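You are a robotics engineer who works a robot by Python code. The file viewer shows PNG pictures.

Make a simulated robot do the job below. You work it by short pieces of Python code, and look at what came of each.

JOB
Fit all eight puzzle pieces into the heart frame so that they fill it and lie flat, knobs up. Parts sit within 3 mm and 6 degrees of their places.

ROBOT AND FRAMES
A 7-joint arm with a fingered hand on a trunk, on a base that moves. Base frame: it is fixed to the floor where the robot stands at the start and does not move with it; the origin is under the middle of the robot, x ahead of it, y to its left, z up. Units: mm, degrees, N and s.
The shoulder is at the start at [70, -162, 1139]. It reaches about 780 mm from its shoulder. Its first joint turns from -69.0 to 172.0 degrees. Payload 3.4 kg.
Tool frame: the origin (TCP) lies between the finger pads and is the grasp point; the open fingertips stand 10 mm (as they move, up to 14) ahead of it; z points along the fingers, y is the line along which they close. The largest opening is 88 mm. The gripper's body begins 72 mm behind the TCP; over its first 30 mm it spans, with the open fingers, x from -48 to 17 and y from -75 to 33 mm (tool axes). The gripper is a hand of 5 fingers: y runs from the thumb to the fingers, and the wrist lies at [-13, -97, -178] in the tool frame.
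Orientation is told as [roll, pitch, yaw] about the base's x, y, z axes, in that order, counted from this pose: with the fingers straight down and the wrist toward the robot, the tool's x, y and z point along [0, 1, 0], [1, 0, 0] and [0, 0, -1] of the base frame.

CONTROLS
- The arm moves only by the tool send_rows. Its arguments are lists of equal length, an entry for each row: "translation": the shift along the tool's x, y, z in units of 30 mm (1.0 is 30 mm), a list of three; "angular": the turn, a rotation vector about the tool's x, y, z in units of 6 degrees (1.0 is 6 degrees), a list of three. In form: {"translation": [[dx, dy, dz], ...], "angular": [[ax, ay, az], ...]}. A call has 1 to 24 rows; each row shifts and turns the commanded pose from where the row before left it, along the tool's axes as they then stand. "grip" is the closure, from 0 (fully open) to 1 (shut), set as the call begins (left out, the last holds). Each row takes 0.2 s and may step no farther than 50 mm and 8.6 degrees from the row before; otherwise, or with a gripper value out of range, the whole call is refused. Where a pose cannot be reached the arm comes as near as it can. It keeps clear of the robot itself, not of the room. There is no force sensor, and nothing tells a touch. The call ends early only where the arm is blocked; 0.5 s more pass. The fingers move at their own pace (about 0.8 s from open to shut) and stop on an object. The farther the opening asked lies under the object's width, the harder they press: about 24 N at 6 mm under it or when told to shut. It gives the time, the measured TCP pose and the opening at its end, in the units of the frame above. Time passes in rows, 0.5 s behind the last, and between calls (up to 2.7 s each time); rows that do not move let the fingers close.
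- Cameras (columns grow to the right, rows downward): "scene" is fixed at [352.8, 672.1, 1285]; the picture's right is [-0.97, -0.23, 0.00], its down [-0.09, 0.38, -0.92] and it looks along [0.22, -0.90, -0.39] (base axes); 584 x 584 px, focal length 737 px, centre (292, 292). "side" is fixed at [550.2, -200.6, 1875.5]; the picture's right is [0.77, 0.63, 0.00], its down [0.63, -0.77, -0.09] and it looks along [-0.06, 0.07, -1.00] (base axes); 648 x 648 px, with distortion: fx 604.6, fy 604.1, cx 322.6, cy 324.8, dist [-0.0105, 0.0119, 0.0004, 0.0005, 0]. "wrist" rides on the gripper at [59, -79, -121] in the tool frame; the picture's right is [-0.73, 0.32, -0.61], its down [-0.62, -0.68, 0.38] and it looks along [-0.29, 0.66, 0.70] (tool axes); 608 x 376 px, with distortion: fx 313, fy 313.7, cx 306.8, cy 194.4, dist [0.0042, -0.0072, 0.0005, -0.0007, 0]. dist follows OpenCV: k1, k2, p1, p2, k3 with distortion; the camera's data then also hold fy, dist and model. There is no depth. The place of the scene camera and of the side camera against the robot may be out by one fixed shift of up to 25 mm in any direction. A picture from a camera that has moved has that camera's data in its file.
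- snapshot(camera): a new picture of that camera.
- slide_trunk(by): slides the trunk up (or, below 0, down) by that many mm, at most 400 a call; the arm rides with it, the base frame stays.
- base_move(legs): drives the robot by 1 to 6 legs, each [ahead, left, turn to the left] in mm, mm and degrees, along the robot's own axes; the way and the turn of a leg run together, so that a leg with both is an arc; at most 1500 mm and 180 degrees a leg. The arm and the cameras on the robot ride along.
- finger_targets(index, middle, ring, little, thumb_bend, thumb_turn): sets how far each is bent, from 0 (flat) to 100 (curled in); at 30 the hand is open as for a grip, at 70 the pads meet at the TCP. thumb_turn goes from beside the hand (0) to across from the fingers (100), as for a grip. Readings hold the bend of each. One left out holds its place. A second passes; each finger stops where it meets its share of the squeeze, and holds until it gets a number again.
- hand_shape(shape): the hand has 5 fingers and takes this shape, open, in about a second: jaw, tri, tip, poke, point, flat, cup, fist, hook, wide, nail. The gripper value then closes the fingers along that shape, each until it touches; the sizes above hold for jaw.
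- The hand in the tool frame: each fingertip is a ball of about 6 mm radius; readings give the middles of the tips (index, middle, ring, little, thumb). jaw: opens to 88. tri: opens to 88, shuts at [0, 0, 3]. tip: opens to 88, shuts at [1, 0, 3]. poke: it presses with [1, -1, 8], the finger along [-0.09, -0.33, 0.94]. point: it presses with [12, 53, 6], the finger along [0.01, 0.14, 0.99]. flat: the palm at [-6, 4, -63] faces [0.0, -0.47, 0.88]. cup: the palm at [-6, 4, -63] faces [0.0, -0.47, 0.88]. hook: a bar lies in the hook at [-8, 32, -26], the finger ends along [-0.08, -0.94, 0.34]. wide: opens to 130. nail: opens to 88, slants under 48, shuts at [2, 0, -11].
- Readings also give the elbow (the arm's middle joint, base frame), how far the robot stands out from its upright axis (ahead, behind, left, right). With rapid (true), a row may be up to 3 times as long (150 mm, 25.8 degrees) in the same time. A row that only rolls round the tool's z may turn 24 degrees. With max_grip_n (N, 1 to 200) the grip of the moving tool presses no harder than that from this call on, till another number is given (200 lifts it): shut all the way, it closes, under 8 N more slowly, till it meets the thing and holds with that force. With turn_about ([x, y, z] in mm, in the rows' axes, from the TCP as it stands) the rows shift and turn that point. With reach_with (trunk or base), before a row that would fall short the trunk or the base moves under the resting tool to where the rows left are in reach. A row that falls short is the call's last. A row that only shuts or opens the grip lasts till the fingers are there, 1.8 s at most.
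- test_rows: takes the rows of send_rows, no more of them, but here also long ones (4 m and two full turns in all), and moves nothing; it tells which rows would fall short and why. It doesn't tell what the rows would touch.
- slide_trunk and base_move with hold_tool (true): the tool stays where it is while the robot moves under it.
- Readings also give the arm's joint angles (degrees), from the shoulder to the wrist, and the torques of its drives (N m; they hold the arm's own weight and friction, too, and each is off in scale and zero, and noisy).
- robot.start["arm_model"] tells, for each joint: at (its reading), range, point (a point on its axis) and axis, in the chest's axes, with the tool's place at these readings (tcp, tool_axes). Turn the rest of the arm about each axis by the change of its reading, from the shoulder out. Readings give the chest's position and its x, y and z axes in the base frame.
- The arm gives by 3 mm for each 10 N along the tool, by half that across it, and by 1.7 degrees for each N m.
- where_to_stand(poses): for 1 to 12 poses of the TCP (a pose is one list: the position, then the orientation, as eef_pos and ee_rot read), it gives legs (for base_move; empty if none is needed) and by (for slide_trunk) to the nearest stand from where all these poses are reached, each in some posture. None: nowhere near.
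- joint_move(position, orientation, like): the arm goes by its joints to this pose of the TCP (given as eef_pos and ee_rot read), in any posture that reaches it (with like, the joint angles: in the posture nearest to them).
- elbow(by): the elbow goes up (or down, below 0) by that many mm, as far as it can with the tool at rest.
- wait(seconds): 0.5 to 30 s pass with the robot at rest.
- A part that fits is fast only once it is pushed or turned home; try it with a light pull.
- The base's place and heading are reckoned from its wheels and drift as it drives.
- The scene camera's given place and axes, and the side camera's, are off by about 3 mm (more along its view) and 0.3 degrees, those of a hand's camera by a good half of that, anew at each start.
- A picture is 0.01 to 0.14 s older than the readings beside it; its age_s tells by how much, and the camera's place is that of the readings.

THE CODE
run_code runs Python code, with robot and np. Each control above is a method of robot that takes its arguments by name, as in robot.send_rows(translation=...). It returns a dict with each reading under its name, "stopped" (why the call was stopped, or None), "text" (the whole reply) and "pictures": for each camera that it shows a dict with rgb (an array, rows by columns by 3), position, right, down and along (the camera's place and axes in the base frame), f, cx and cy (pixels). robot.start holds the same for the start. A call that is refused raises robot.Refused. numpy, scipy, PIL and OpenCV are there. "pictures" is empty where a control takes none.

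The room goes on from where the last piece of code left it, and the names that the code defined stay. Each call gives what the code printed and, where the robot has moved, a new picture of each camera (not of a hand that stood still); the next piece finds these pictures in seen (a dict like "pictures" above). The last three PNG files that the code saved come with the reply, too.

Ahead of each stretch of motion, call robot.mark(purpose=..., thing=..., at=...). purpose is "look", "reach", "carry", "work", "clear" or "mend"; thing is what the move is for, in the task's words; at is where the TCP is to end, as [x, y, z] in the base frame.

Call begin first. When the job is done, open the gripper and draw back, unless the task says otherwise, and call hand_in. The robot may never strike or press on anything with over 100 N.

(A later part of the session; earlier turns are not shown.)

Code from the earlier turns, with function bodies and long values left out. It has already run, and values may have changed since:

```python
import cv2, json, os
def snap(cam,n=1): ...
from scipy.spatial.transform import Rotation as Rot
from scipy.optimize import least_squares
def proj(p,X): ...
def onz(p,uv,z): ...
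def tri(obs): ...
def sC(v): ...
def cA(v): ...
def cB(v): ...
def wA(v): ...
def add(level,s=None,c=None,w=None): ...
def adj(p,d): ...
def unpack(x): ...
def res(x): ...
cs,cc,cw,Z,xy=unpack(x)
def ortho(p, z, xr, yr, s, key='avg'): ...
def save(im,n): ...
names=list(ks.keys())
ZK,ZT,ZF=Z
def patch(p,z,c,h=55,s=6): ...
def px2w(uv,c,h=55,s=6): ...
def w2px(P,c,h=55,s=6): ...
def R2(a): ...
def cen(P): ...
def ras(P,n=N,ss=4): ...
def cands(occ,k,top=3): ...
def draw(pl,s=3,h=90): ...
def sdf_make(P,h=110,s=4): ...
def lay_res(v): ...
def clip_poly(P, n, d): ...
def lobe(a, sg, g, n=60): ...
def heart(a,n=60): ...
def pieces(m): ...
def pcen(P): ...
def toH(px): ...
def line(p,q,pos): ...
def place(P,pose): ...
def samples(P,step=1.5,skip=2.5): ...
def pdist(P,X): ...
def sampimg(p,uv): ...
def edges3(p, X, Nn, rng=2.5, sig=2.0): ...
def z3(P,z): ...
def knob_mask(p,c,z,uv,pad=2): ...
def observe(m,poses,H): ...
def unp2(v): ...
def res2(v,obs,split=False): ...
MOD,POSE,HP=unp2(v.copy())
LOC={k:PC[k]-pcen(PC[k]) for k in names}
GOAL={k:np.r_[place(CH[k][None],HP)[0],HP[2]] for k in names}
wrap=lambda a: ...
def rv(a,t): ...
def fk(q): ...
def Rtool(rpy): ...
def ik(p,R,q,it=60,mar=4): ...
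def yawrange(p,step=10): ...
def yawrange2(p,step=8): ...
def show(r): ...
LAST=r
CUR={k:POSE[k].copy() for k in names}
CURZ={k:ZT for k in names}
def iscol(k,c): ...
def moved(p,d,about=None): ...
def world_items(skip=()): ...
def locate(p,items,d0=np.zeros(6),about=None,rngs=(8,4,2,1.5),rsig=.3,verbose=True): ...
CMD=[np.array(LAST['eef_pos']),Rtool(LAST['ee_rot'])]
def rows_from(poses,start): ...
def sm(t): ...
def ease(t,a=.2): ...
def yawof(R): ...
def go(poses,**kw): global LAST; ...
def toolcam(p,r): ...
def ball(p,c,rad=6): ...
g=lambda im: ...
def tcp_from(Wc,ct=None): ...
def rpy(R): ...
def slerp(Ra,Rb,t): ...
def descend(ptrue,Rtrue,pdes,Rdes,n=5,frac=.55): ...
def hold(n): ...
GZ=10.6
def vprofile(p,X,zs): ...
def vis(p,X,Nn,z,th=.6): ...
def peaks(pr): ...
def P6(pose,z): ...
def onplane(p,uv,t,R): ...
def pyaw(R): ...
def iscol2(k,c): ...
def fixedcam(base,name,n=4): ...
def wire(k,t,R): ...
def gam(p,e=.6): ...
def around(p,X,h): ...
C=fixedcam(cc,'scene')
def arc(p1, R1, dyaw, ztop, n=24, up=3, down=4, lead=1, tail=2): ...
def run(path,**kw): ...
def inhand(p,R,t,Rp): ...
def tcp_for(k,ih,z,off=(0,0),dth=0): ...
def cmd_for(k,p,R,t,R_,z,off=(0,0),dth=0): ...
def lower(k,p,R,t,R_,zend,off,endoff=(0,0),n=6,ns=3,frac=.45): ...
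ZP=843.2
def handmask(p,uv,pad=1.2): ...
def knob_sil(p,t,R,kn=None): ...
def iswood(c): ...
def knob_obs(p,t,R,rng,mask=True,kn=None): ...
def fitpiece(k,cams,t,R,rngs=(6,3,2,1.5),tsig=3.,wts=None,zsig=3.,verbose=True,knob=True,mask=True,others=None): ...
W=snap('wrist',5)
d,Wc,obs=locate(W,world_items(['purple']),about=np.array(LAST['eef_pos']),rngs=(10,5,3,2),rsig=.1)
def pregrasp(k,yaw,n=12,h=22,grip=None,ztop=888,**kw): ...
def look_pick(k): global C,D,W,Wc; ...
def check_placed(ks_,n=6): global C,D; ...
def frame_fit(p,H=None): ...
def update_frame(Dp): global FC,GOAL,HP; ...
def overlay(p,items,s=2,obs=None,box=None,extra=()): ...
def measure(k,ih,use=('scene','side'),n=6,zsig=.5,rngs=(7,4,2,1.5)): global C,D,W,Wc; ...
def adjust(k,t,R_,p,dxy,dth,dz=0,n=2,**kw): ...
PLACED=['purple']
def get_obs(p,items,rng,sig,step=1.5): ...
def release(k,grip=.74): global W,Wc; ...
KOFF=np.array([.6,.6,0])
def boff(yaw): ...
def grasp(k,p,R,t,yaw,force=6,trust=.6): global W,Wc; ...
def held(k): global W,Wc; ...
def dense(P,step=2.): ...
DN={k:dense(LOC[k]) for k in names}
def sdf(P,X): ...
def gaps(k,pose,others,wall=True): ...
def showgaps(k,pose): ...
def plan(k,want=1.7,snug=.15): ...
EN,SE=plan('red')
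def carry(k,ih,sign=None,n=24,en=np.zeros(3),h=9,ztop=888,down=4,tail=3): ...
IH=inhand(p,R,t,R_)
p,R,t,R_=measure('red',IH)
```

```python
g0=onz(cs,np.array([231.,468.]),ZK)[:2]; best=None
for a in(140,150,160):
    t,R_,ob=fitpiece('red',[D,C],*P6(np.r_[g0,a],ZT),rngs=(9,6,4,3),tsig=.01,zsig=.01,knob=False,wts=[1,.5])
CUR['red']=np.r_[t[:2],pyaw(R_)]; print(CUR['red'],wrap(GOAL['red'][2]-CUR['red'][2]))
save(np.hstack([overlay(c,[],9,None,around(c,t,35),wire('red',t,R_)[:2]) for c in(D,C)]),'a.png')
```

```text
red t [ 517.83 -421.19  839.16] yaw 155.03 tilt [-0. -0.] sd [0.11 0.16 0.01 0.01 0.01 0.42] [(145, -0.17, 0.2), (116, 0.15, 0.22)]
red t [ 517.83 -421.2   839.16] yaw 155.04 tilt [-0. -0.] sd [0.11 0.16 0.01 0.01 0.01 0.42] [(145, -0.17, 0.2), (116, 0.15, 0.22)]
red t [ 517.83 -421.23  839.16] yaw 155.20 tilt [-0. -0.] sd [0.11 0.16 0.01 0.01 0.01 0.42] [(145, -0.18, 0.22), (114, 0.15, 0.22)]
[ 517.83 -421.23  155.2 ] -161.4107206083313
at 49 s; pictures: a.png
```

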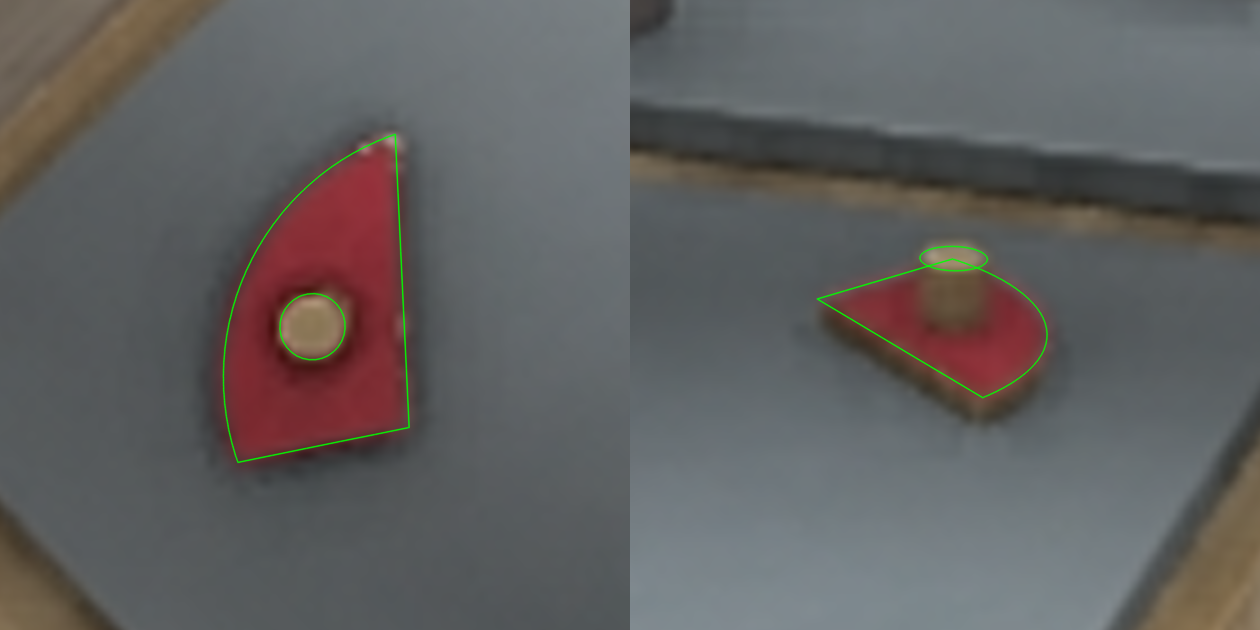

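```python
def room(k,placed,want=2.2):
    oth={l:(CUR[l] if l in PLACED else GOAL[l]) for l in placed}
    cat=lambda d:np.concatenate(list(d.values()))
    f=lambda d:np.r_[np.maximum(want-cat(gaps(k,GOAL[k]+d,oth)),0)**3,d*[.05,.05,.04]]
    e=least_squares(f,np.zeros(3),max_nfev=20).x; return e,round(float(cat(gaps(k,GOAL[k]+e,oth)).min()),2)
b=['purple','yellow']
for k,pl_ in [('red',b),('teal',b+['red']),('teal',b),('red',b+['teal']),('pink',b+['red','teal']),('teal',b+['red','pink']),('cream',b+['red','teal','pink']),('orange',b+['red','teal','pink','cream']),('green',[l for l in names if l!='green']),('pink',[l for l in names if l!='pink']),('orange',[l for l in names if l!='orange']),('green',b+['red','teal','cream','orange'])]:
    print(k,pl_,*room(k,pl_))
```

```text
red ['purple', 'yellow'] [ 0.7  -4.54 -8.35] 1.75
teal ['purple', 'yellow', 'red'] [-0.57 -0.21 -0.9 ] 0.66
teal ['purple', 'yellow'] [-0.12  0.91 -1.26] 0.56
red ['purple', 'yellow', 'teal'] [-0.02 -0.18 -0.18] 0.57
pink ['purple', 'yellow', 'red', 'teal'] [-0.37 -0.79 -0.05] 0.91
teal ['purple', 'yellow', 'red', 'pink'] [-0.18 -0.2   0.43] 0.51
cream ['purple', 'yellow', 'red', 'teal', 'pink'] [ 5.72 -0.94  3.21] 1.79
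orange ['purple', 'yellow', 'red', 'teal', 'pink', 'cream'] [-0.76  3.34  4.47] 1.86
green ['pink', 'purple', 'teal', 'yellow', 'red', 'cream', 'orange'] [-0.06 -0.04  0.01] 0.59
pink ['purple', 'green', 'teal', 'yellow', 'red', 'cream', 'orange'] [ 0.01  0.1  -0.98] 0.48
orange ['pink', 'purple', 'green', 'teal', 'yellow', 'red', 'cream'] [-0.15  0.09 -0.02] 0.6
green ['purple', 'yellow', 'red', 'teal', 'cream', 'orange'] [-0.06 -0.01 -0.05] 0.58
at 49 s; pictures: none, as the robot has not moved
```

```python
robot.mark(purpose='mend',thing='red puzzle piece',at=[float(CUR['red'][0]),float(CUR['red'][1]),float(ZT+GZ)])
YW=102
run(arc(np.r_[CUR['red'][:2],ZT+GZ+20]-np.array([.3,-2.,.7]),Rtool([0,0,YW]),YW-yawof(CMD[1]),890,n=22,up=3,down=4,lead=1,tail=1),grip=.74)
p,R,t,R_=look_pick('red')
```

```text
10.8 22.6 every row is in reach
{'stopped': None, 'time': 54.2, 'eef_pos': [517.2, -419.4, 868.1], 'ee_rot': [-0.2, -0.3, 102.1], 'width': 24.8, 'joint angles': [102.5, 75.8, -124.5, 83.7, 134.0, -76.3, -108.4], 'elbow': [304.0, -506.0, 1145.7], 'chest position': [134.6, -53.2, 1136.9], 'robot x, y, heading': [134.2, -47.0, 0.1]}
[[0.4, 18.5, 2.6], [-7.7, -3.1, -38.7], [-21.2, -6.0, -46.1], [-30.0, -6.8, -52.5], [0.2, -18.1, 2.1]] [59.0, 93.0, 95.0, 96.0, 58.0, 100.0]
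cmd [ 517.53 -419.23  869.07] [  0.   0. 102.] err [-0.33 -0.17 -0.97]
cam [ 1.13 -1.99  1.88 -0.19 -0.18 -0.04] [('pink', 77, 0.04, 0.12), ('purple', 42, 0.07, 0.19), ('green', 68, 0.11, 0.11), ('teal', 47, -0.03, 0.13), ('yellow', 27, -0.11, 0.11), ('red', 74, -0.08, 0.15), ('cream', 53, -0.16, 0.16), ('white', 219, 0.11, 0.14), ('white', 9, -0.03, 0.03)]
tcp [ 517.81 -420.38  869.84] [ -0.41  -0.19 102.14] true-cmd [ 0.29 -1.15  0.77]
red t [ 517.84 -421.32  839.16] yaw 155.18 tilt [-0. -0.] sd [0.04 0.06 0.01 0.01 0.01 0.18] [(116, -0.13, 0.17), (46, 0.04, 0.24)]
model [ 517.83 -421.23  155.2 ]
at 54 s; pictures: scene, wrist, side, a.png
```

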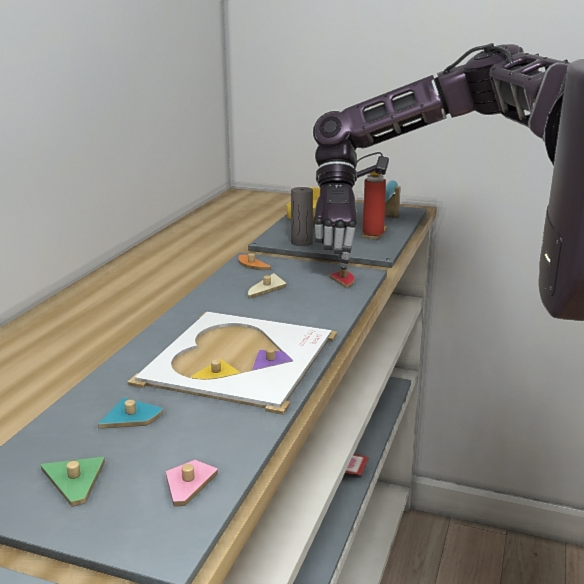

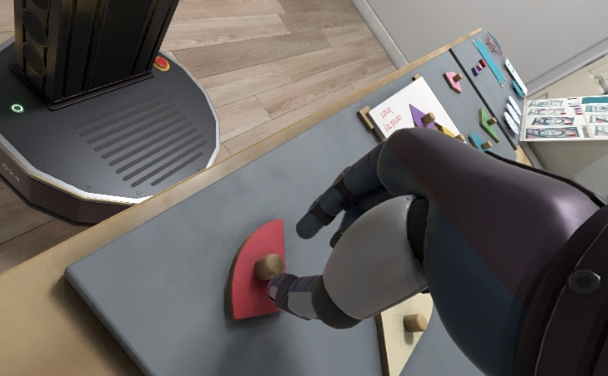

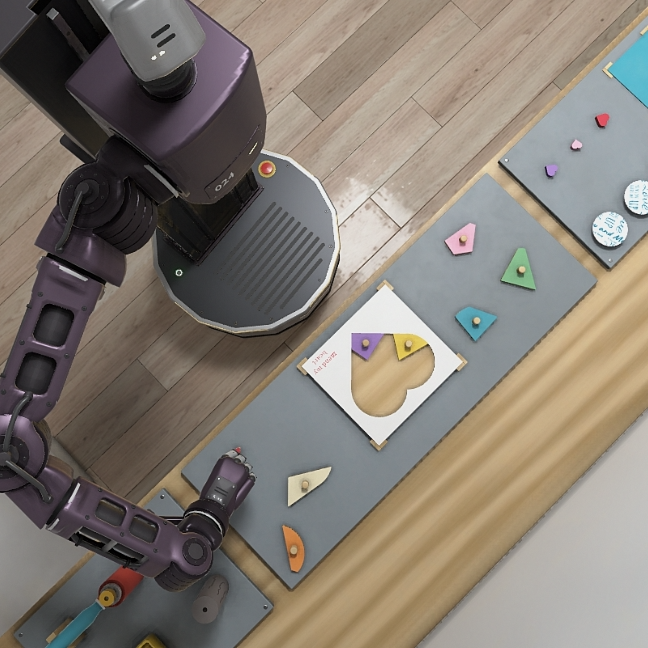

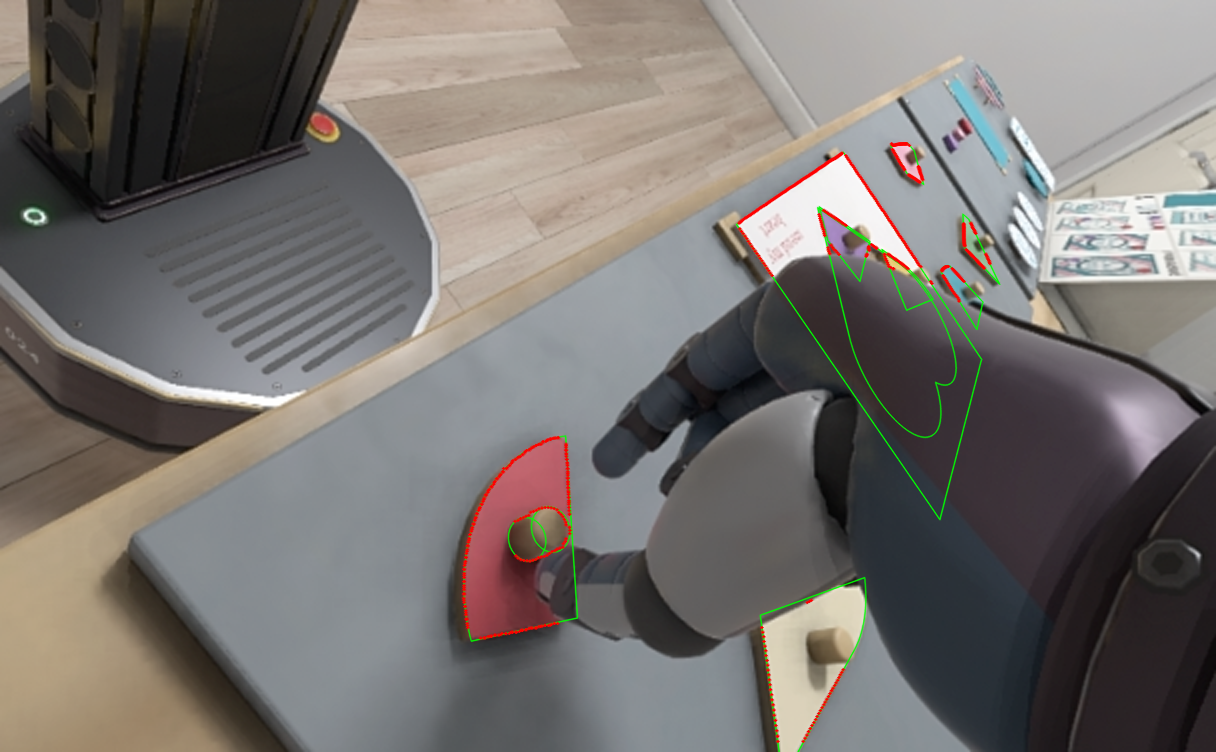

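```python
KOFF=np.array([0.,.8,0]); GZ=10.3
def knob_in_tool(k):
    global W,Wc
    W=snap('wrist',5); d,Wc,obs=locate(W,world_items(),about=np.array(LAST['eef_pos']),rngs=(10,5,3,2),rsig=.1,verbose=False); p,R=tcp_from(Wc)
    t,R_,ob=fitpiece(k,[Wc],*P6(CUR[k],ZT),tsig=.01,zsig=.01,verbose=False); v=R.T@(t+[0,0,7.5]-p); print('knob in tool',v,'tcp',p,rpy(R),'true-cmd',p-CMD[0]); return v,p,R
def grasp(k,p,R,t,yaw,force=9,trust=.7):
    CUR[k][:2]=t[:2]
    Rd=Rtool([0,0,yaw]); pd=np.r_[t[:2],ZT+GZ]-Rd@KOFF
    pe=CMD[0]+boff(yaw); pe=pe+trust*(p-pe)
    run(descend(pe,R,pd,Rd,n=4,frac=.7))
    for i in range(3):
        v,p,R=knob_in_tool(k); e=v-KOFF-[0,0,GZ-7.5]
        if np.linalg.norm(e)>4: raise Exception('off')
        if abs(e[0])<.55 and abs(e[2])<1.0: break
        go([(CMD[0]+R@e*.9,CMD[1].copy())])
    else: raise Exception('not centred')
    go(hold(4),grip=1.0,max_grip_n=force)
    return held(k)
p,R,t,R_=grasp('red',p,R,t,YW)
```

```text
0.2 7.2 every row is in reach
{'stopped': None, 'time': 55.4, 'eef_pos': [515.7, -421.1, 848.7], 'ee_rot': [0.3, 0.3, 102.1], 'width': 24.8, 'joint angles': [98.9, 74.4, -124.6, 81.7, 134.6, -74.1, -110.6], 'elbow': [310.5, -502.7, 1136.1], 'chest position': [134.6, -53.2, 1136.9], 'robot x, y, heading': [134.2, -47.0, 0.1]}
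[[0.4, 18.5, 2.6], [-7.7, -3.1, -38.7], [-21.2, -6.0, -46.1], [-30.0, -6.8, -52.5], [0.2, -18.1, 2.1]] [59.0, 93.0, 95.0, 96.0, 58.0, 100.0]
cmd [ 517.69 -421.01  848.72] [  0.41   0.2  101.86] err [-1.99 -0.09 -0.02]
knob in tool [-0.35  1.87  3.04] tcp [ 517.94 -423.17  849.72] [  0.14   0.26 102.15] true-cmd [ 0.25 -2.16  1.  ]
{'stopped': None, 'time': 57.4, 'eef_pos': [515.8, -421.0, 848.9], 'ee_rot': [0.3, 0.3, 102.1], 'width': 7.4, 'joint angles': [99.0, 74.4, -124.6, 81.8, 134.6, -74.1, -110.6], 'elbow': [310.5, -502.7, 1136.1], 'chest position': [134.6, -53.2, 1136.9], 'robot x, y, heading': [134.2, -47.0, 0.1]}
[[1.2, 7.7, 3.3], [-6.9, -3.0, -46.6], [-20.7, -5.1, -52.9], [-29.6, -6.0, -57.2], [0.4, -12.5, 2.2]] [67.0, 98.0, 100.0, 100.0, 65.0, 100.0]
cmd [ 517.69 -421.01  848.72] [  0.41   0.2  101.86] err [-1.89  0.01  0.18]
cam [ 0.59 -2.89  1.71 -0.03 -0.17  0.17] [('pink', 73, 0.08, 0.08), ('purple', 71, 0.21, 0.25), ('green', 56, 0.09, 0.09), ('teal', 92, 0.11, 0.14), ('yellow', 82, -0.05, 0.12), ('cream', 36, -0.04, 0.06), ('white', 243, 0.06, 0.1), ('white', 22, -0.28, 0.28)]
closed [ 518.31 -423.04  849.79] [  0.13   0.23 102.18]
red t [ 517.77 -424.04  839.28] yaw 157.53 tilt [-1.47  1.6 ] sd [0.13 0.22 0.29 0.54 0.97 0.29] [(100, -0.02, 0.14), (25, 0.07, 0.23)]
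in hand [ 0.71 -0.82 10.51]
at 57 s; pictures: scene, wrist, side, a.png
```

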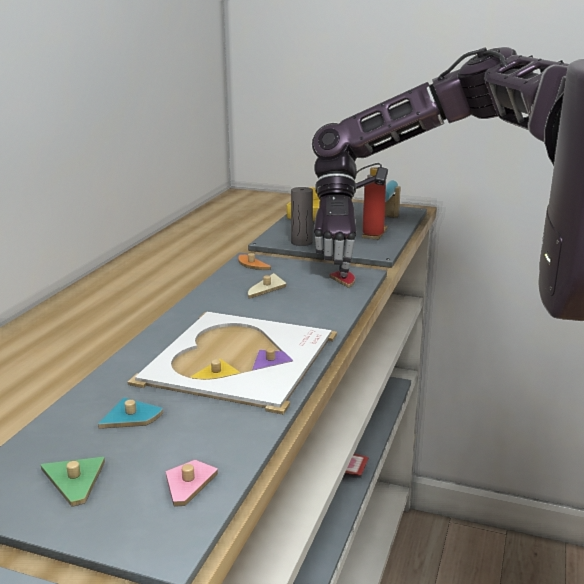

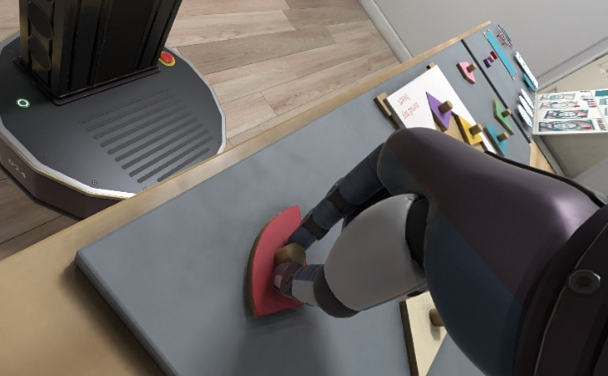

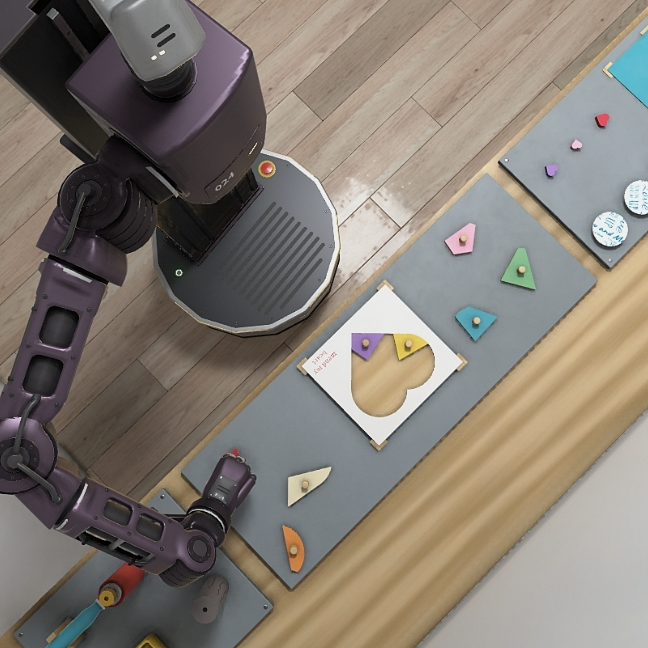

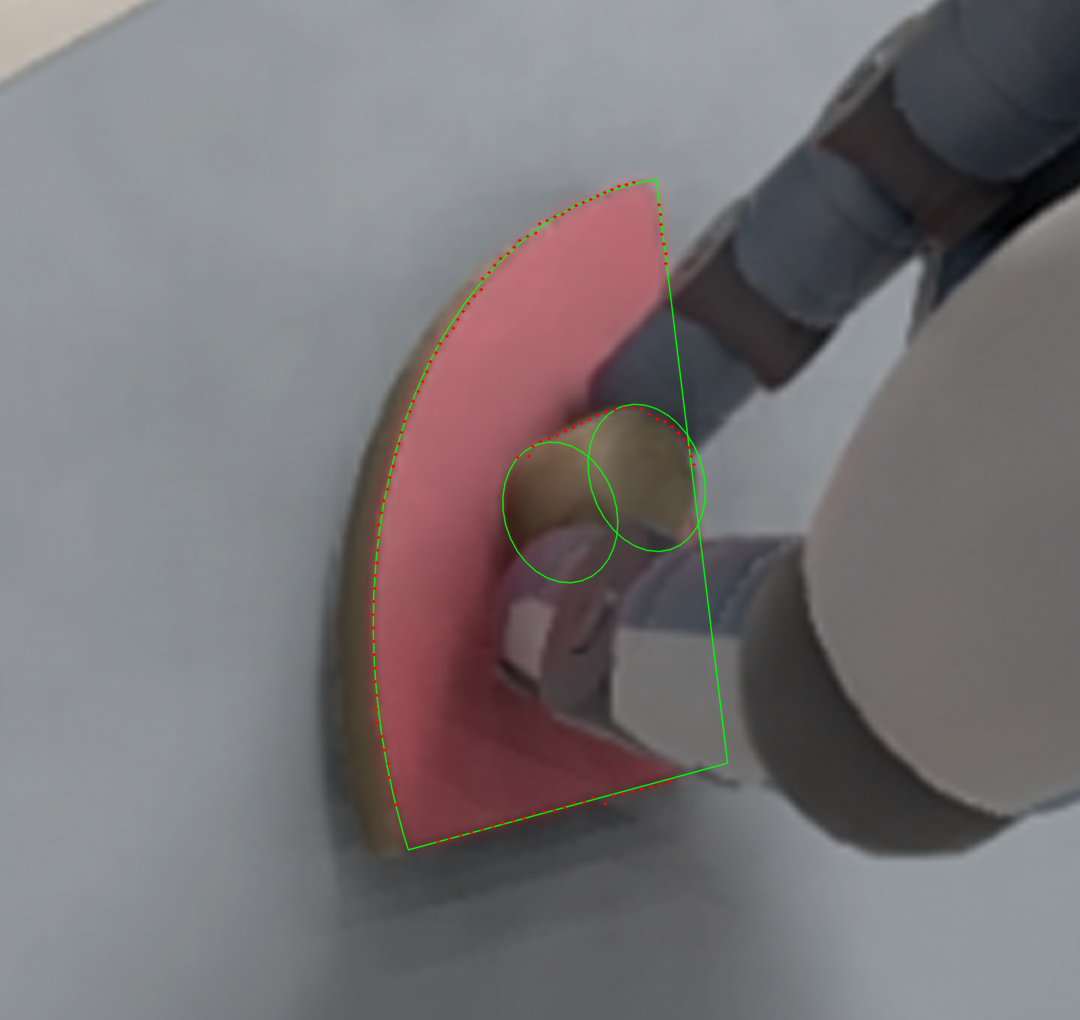

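```python
EN=np.array([.4,-2.9,-5.])
print(showgaps('red',GOAL['red']+EN))
IH=inhand(p,R,t,R_); carry('red',IH,-1,en=EN,tail=2)
p,R,t,R_=measure('red',IH); print('want',GOAL['red']+EN)
```

```text
{'wall': 1.34, 'yellow': 1.44}
[656.71 -82.2  862.74] [ -1.74  -0.88 -66.55] -168.41163314852648
10.0 21.7 every row is in reach
{'stopped': None, 'time': 62.5, 'eef_pos': [654.2, -82.7, 863.1], 'ee_rot': [-1.9, -0.8, -66.5], 'width': 8.3, 'joint angles': [105.0, -2.9, -135.1, 81.5, 92.6, -80.1, 145.1], 'elbow': [504.3, -174.7, 1196.3], 'chest position': [134.5, -51.8, 1138.4], 'robot x, y, heading': [134.2, -47.0, 0.1]}
[[1.2, 7.7, 3.3], [-6.9, -2.8, -46.7], [-20.7, -5.3, -52.6], [-31.0, -5.3, -57.9], [-0.1, -10.9, 2.4]] [67.0, 99.0, 100.0, 100.0, 65.0, 100.0]
cmd [656.31 -83.04 862.04] [ -1.74  -0.88 -66.55] err [-2.11  0.34  1.06]
cam [2.75 2.14 1.99 0.08 0.13 0.09] [('purple', 44, 0.36, 0.36), ('teal', 22, -0.18, 0.21), ('yellow', 64, -0.22, 0.84), ('orange', 86, 0.16, 0.16), ('white', 154, -0.09, 0.11), ('white', 24, 0.26, 0.26)]
tcp [655.69 -81.04 864.07] [ -1.89  -0.71 -66.42] true-cmd [-0.62  2.    2.03]
predicted [655.75 -80.26 853.53] -11.08
red t [656.51 -80.33 853.31] yaw -11.84 tilt [1.31 2.76] sd [0.12 0.33 0.4  0.77 0.98 0.35] [(103, -0.03, 0.21), (32, 0.21, 0.24)]
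red t [656.51 -80.32 853.19] yaw -12.05 tilt [1.84 2.34] sd [0.07 0.2  0.23 0.52 0.66 0.26] [(103, 0.01, 0.2), (114, -0.11, 0.11), (33, 0.24, 0.24)]
goal [656.41 -78.53  -6.21] in hand [ 1.4  -0.47 10.84]
want [656.81 -81.43 -11.21]
at 63 s; pictures: scene, wrist, side, a.png, b.png
```

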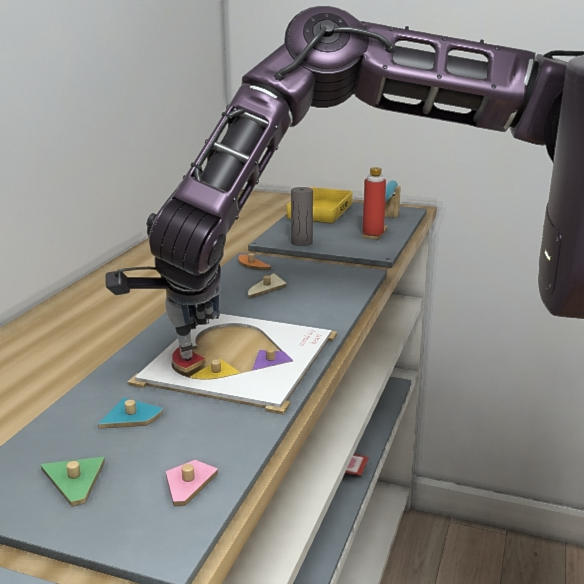

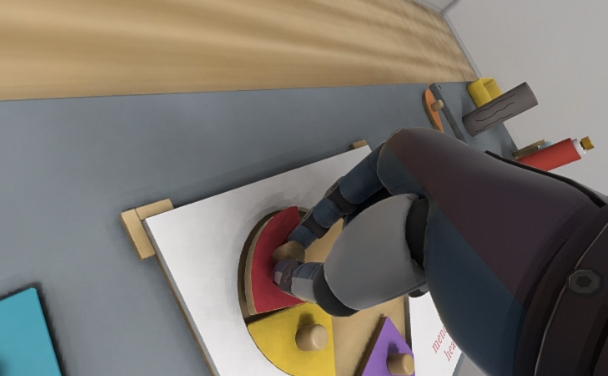

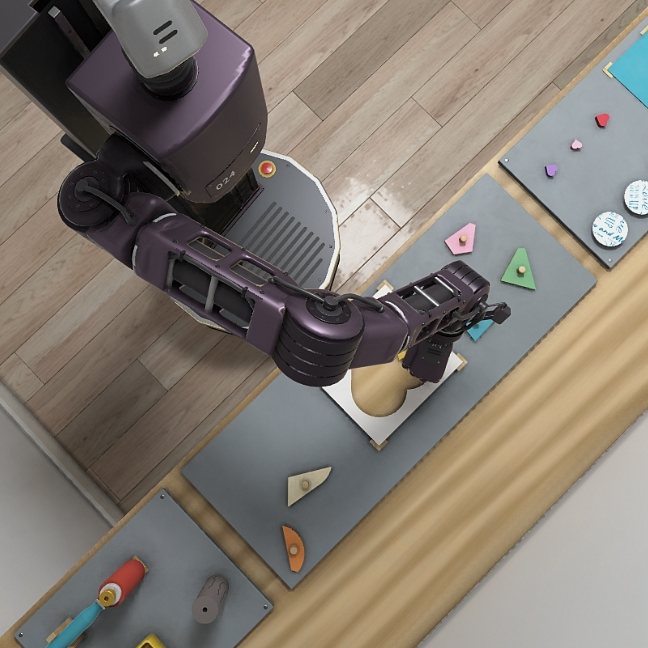

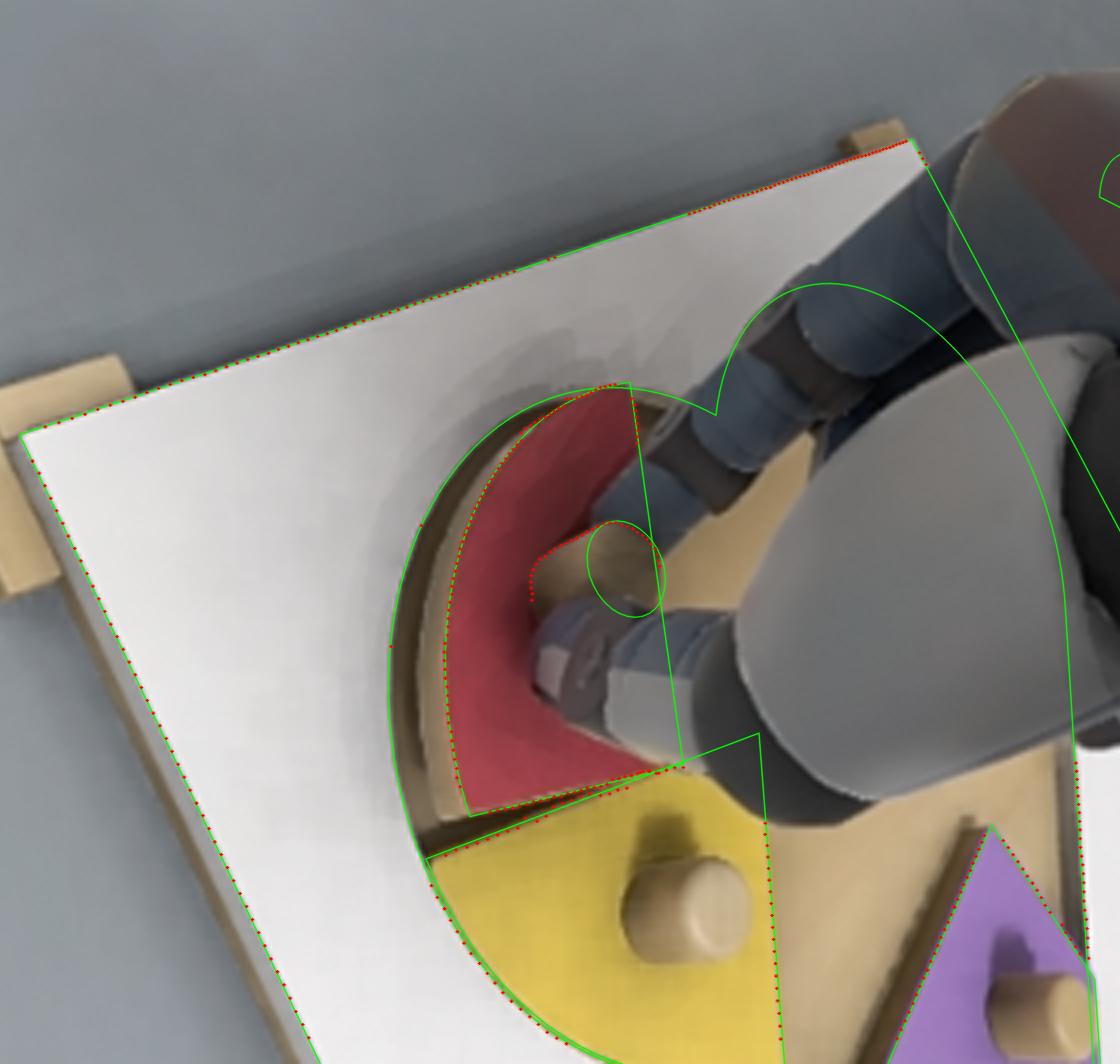

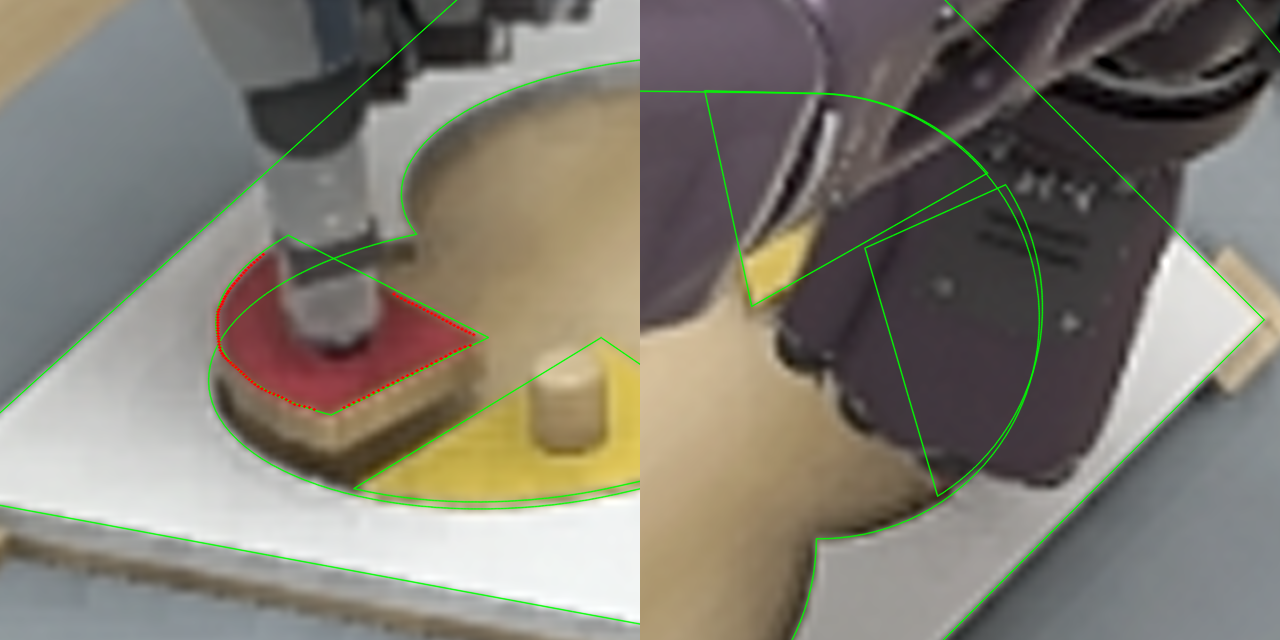

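```python
_iscol=iscol
def iscol(k,c):
    if k=='white':
        c=np.atleast_2d(c).astype(float); ch=c/np.maximum(c.sum(1,keepdims=True),1); return (c.min(1)>105)&(np.abs(ch-1/3).max(1)<.025)
    return _iscol(k,c)
def lower(k,p,R,t,R_,zend,en,se,n=5,ns=3,frac=.5):
    a,Ra=cmd_for(k,p,R,t,R_,zend,en[:2],en[2]); b,Rb=cmd_for(k,p,R,t,R_,zend,se[:2],se[2]); out=[]
    for i in range(1,n+1):
        s=i/n; h=sm(s/frac); out.append((CMD[0]+np.r_[(a-CMD[0])[:2]*h,(a-CMD[0])[2]*ease(s,.45)],slerp(CMD[1],Ra,h)))
    return out+[(a+(b-a)*sm(i/ns),slerp(Ra,Rb,sm(i/ns))) for i in range(1,ns+1)]
W_=W; d,Wc,obs=locate(W,world_items(['red']),about=np.array(LAST['eef_pos']),rngs=(10,5,3,2),rsig=.1); p,R=tcp_from(Wc); print(p)
t,R_,ob=fitpiece('red',[Wc,C],t,Rot.from_euler('z',-12,degrees=True).as_matrix(),wts=[1,.5],tsig=.7,zsig=.5)
IH=inhand(p,R,t,R_)
run(lower('red',p,R,t,R_,ZP+.2,EN,np.array([0,.3,.4])))
def seated(k,ih):
    p,R,t,R_=measure(k,ih)
    tf,Rf,_=fitpiece(k,[Wc,C,D],*P6(np.r_[t[:2],pyaw(R_)],ZP),wts=[1,.5,.5],tsig=.01,zsig=.01,rngs=(3,2,1.5)); q=np.r_[tf[:2],pyaw(Rf)]
    print('flat - goal',q-GOAL[k],showgaps(k,q)); return p,R,t,R_
p,R,t,R_=seated('red',IH)
```

```text
cam [2.76 2.13 1.96 0.08 0.15 0.09] [('purple', 44, 0.37, 0.37), ('teal', 22, -0.17, 0.2), ('yellow', 64, -0.24, 0.84), ('orange', 86, 0.16, 0.16), ('white', 180, -0.09, 0.1), ('white', 39, 0.25, 0.26)]
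[655.7  -81.05 864.04]
red t [656.51 -80.35 853.13] yaw -12.03 tilt [1.8  2.38] sd [0.07 0.19 0.21 0.51 0.65 0.26] [(103, 0.01, 0.21), (114, -0.11, 0.12), (33, 0.24, 0.24)]
2.6 3.5 every row is in reach
{'stopped': None, 'time': 64.6, 'eef_pos': [656.0, -79.9, 853.0], 'ee_rot': [-0.2, -3.6, -60.5], 'width': 9.1, 'joint angles': [103.6, -2.6, -134.5, 85.2, 84.6, -80.3, 146.7], 'elbow': [506.9, -177.7, 1187.8], 'chest position': [134.8, -51.8, 1137.3], 'robot x, y, heading': [134.2, -47.0, 0.1]}
[[1.3, 9.3, 3.4], [-6.9, -2.8, -46.7], [-20.7, -5.3, -52.6], [-30.7, -5.0, -56.5], [-0.1, -10.9, 2.4]] [67.0, 99.0, 100.0, 100.0, 64.0, 100.0]
cmd [655.81 -80.72 852.28] [ -0.27  -3.47 -60.38] err [0.19 0.82 0.72]
cam [2.74 1.25 2.26 0.04 0.16 0.11] [('purple', 36, 0.44, 0.44), ('teal', 31, -0.01, 0.11), ('yellow', 56, -0.44, 0.52), ('orange', 41, 0.17, 0.18), ('white', 151, -0.07, 0.1), ('white', 53, 0.18, 0.22)]
tcp [655.84 -78.87 853.72] [ -0.33  -3.58 -60.3 ] true-cmd [0.03 1.84 1.44]
predicted [657.1  -78.42 842.84] -5.85
red t [657.25 -76.83 844.88] yaw -8.12 tilt [0.07 0.74] sd [0.06 0.3  0.4  0.64 0.71 0.27] [(101, 0.0, 0.13), (34, 0.16, 0.17)]
red t [657.19 -77.33 844.08] yaw -7.91 tilt [-0.08  0.43] sd [0.06 0.32 0.42 0.62 0.67 0.29] [(102, 0.08, 0.14), (45, -0.37, 0.37), (5, 0.04, 0.04), (34, 0.28, 0.32)]
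goal [656.41 -78.53  -6.21] in hand [ 2.   -1.27  9.57]
red t [657.15 -77.82 843.2 ] yaw -7.63 tilt [-0.  0.] sd [0.04 0.07 0.01 0.01 0.01 0.19] [(101, 0.15, 0.17), (47, -0.2, 0.2), (7, 0.53, 0.53), (32, 0.36, 0.36)]
flat - goal [ 0.74  0.71 -1.41] {'wall': -0.82, 'yellow': 1.14}
at 65 s; pictures: scene, wrist, side, a.png, b.png
```

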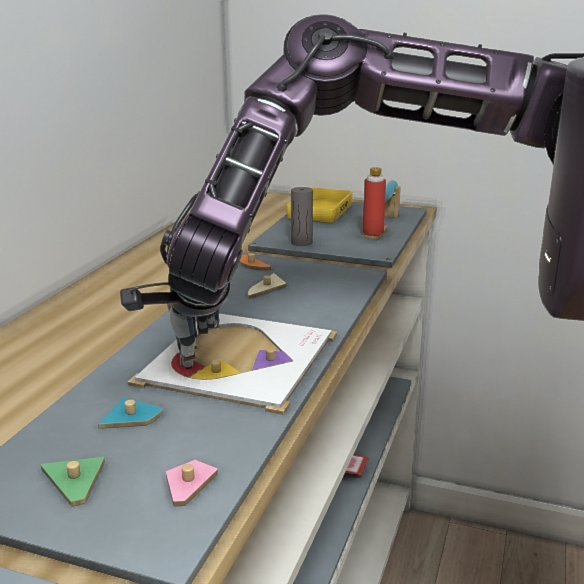

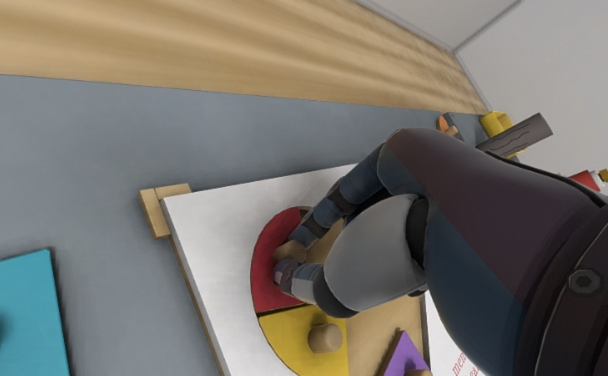

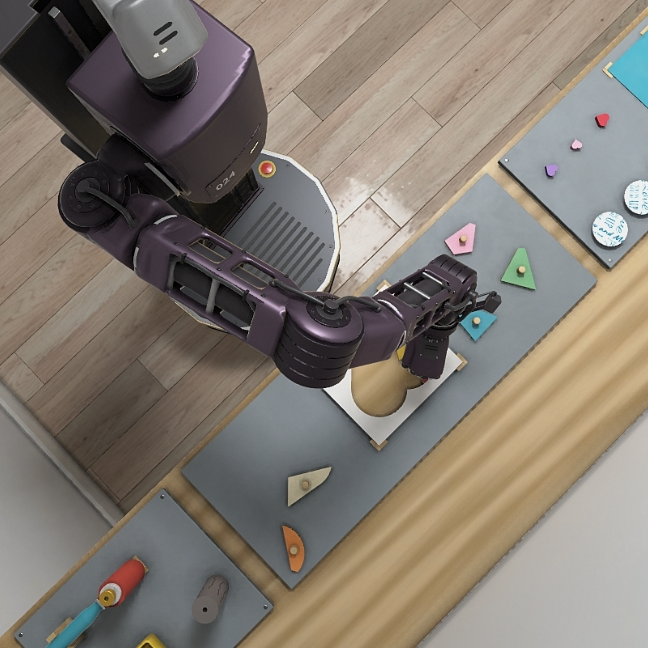

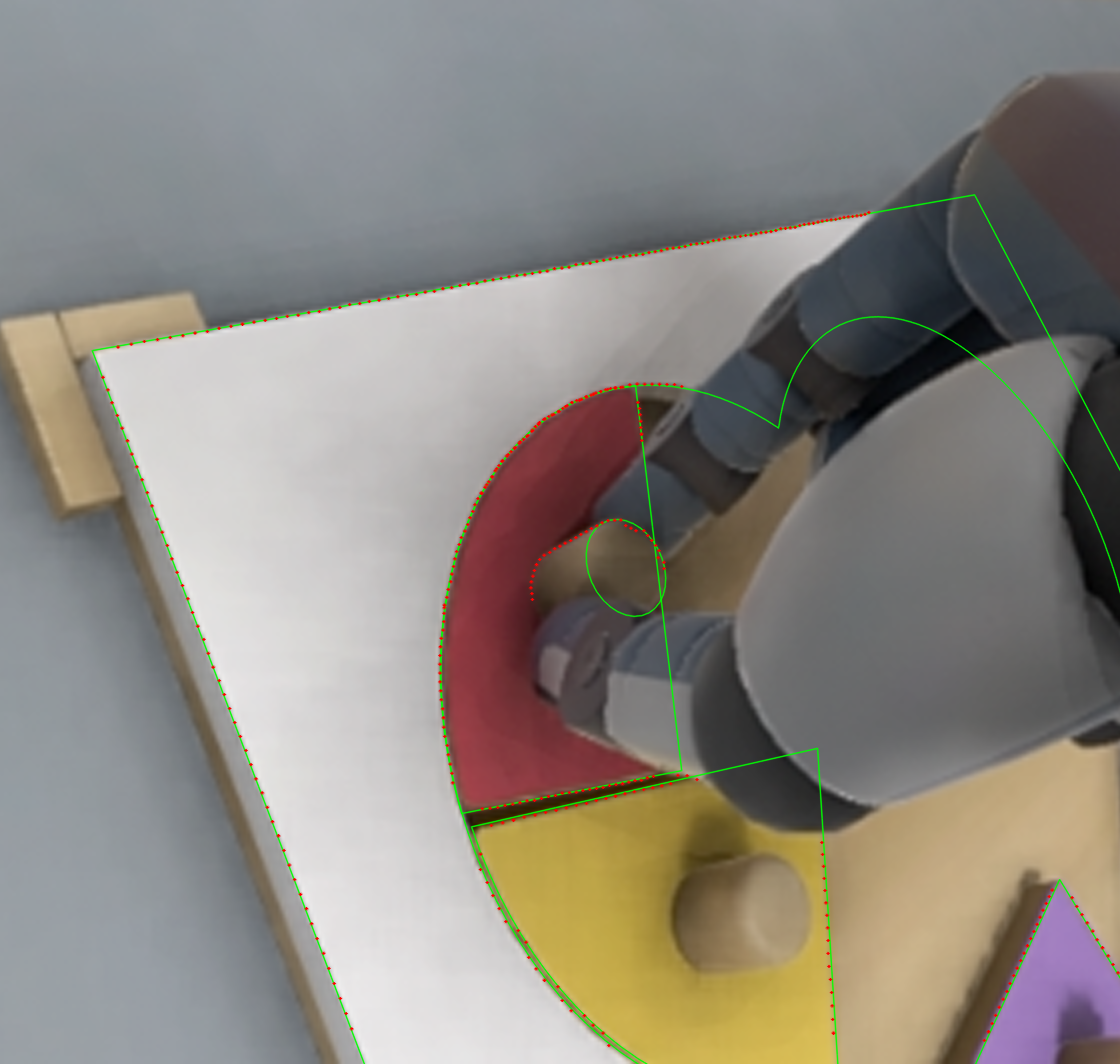

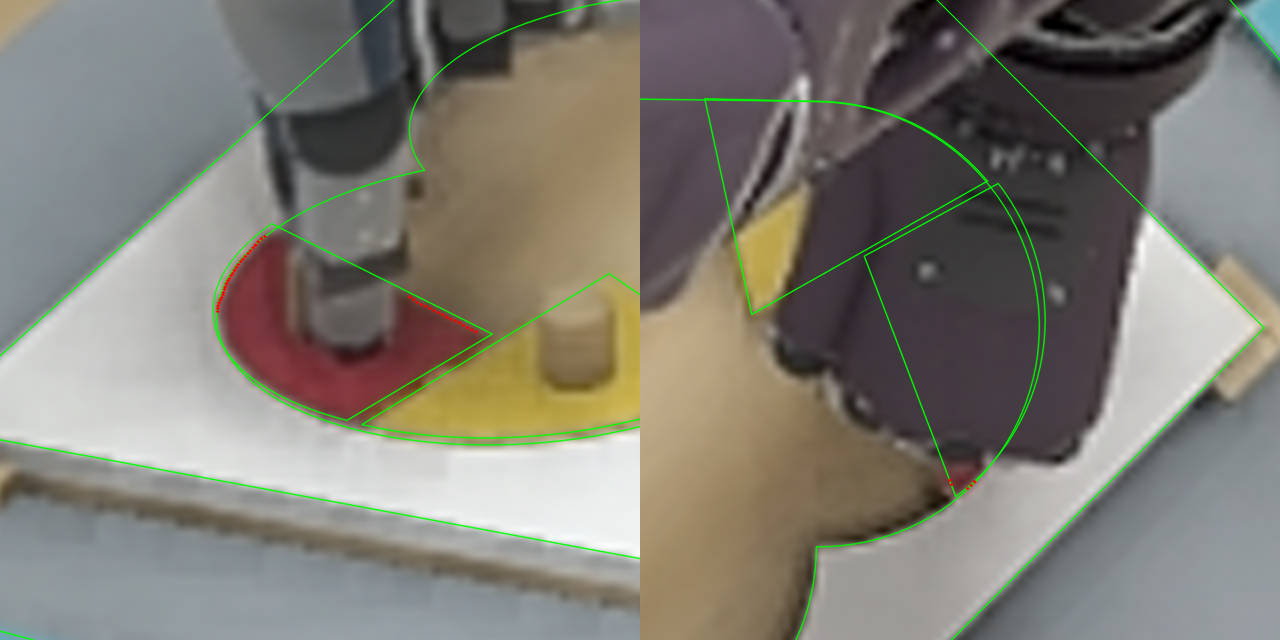

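```python
adjust('red',t,R_,p,(-.6,.35),1.7,0)
release('red')
```

```text
0.9 0.3 every row is in reach
{'stopped': None, 'time': 65.4, 'eef_pos': [655.8, -79.4, 853.2], 'ee_rot': [-0.3, -3.3, -58.6], 'width': 8.4, 'joint angles': [103.1, -1.7, -133.5, 86.1, 82.6, -80.5, 146.0], 'elbow': [510.5, -184.5, 1188.1], 'chest position': [134.2, -52.2, 1138.9], 'robot x, y, heading': [134.2, -47.0, 0.1]}
[[1.0, 7.8, 4.0], [-6.9, -2.8, -46.7], [-20.7, -5.3, -52.6], [-30.7, -5.0, -56.5], [-0.1, -10.9, 2.4]] [67.0, 99.0, 100.0, 100.0, 64.0, 100.0]
cmd [655.25 -80.41 852.28] [ -0.27  -3.47 -58.68] err [0.55 1.01 0.92]
{'stopped': None, 'time': 67.0, 'eef_pos': [654.3, -79.8, 853.9], 'ee_rot': [-0.3, -3.3, -58.6], 'width': 27.0, 'joint angles': [103.2, -1.6, -133.5, 86.2, 82.6, -80.5, 145.9], 'elbow': [507.1, -181.4, 1189.5], 'chest position': [134.0, -52.2, 1138.8], 'robot x, y, heading': [134.2, -47.0, 0.1]}
[[-0.3, 17.5, 3.6], [-6.8, -4.2, -41.4], [-20.8, -6.3, -47.4], [-31.2, -6.7, -52.9], [-0.3, -22.7, 2.0]] [58.0, 94.0, 95.0, 97.0, 56.0, 100.0]
cmd [655.25 -80.41 852.28] [ -0.27  -3.47 -58.68] err [-0.95  0.61  1.62]
cam [ 2.04  1.72  2.67  0.17 -0.02  0.12] [('purple', 33, 0.15, 0.15), ('teal', 33, -0.03, 0.14), ('yellow', 31, 0.38, 0.41), ('orange', 36, 0.19, 0.21), ('white', 139, -0.1, 0.12), ('white', 27, 0.2, 0.2)]
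[655.17 -78.49 854.81] [ -0.16  -3.38 -58.43]
red t [656.03 -76.79 843.2 ] yaw -4.75 tilt [-0. -0.] sd [0.07 0.1  0.01 0.01 0.01 0.28] [(86, 0.2, 0.22), (34, -0.16, 0.24)]
goal [656.41 -78.53  -6.21]
at 67 s; pictures: scene, wrist, side, c.png
```

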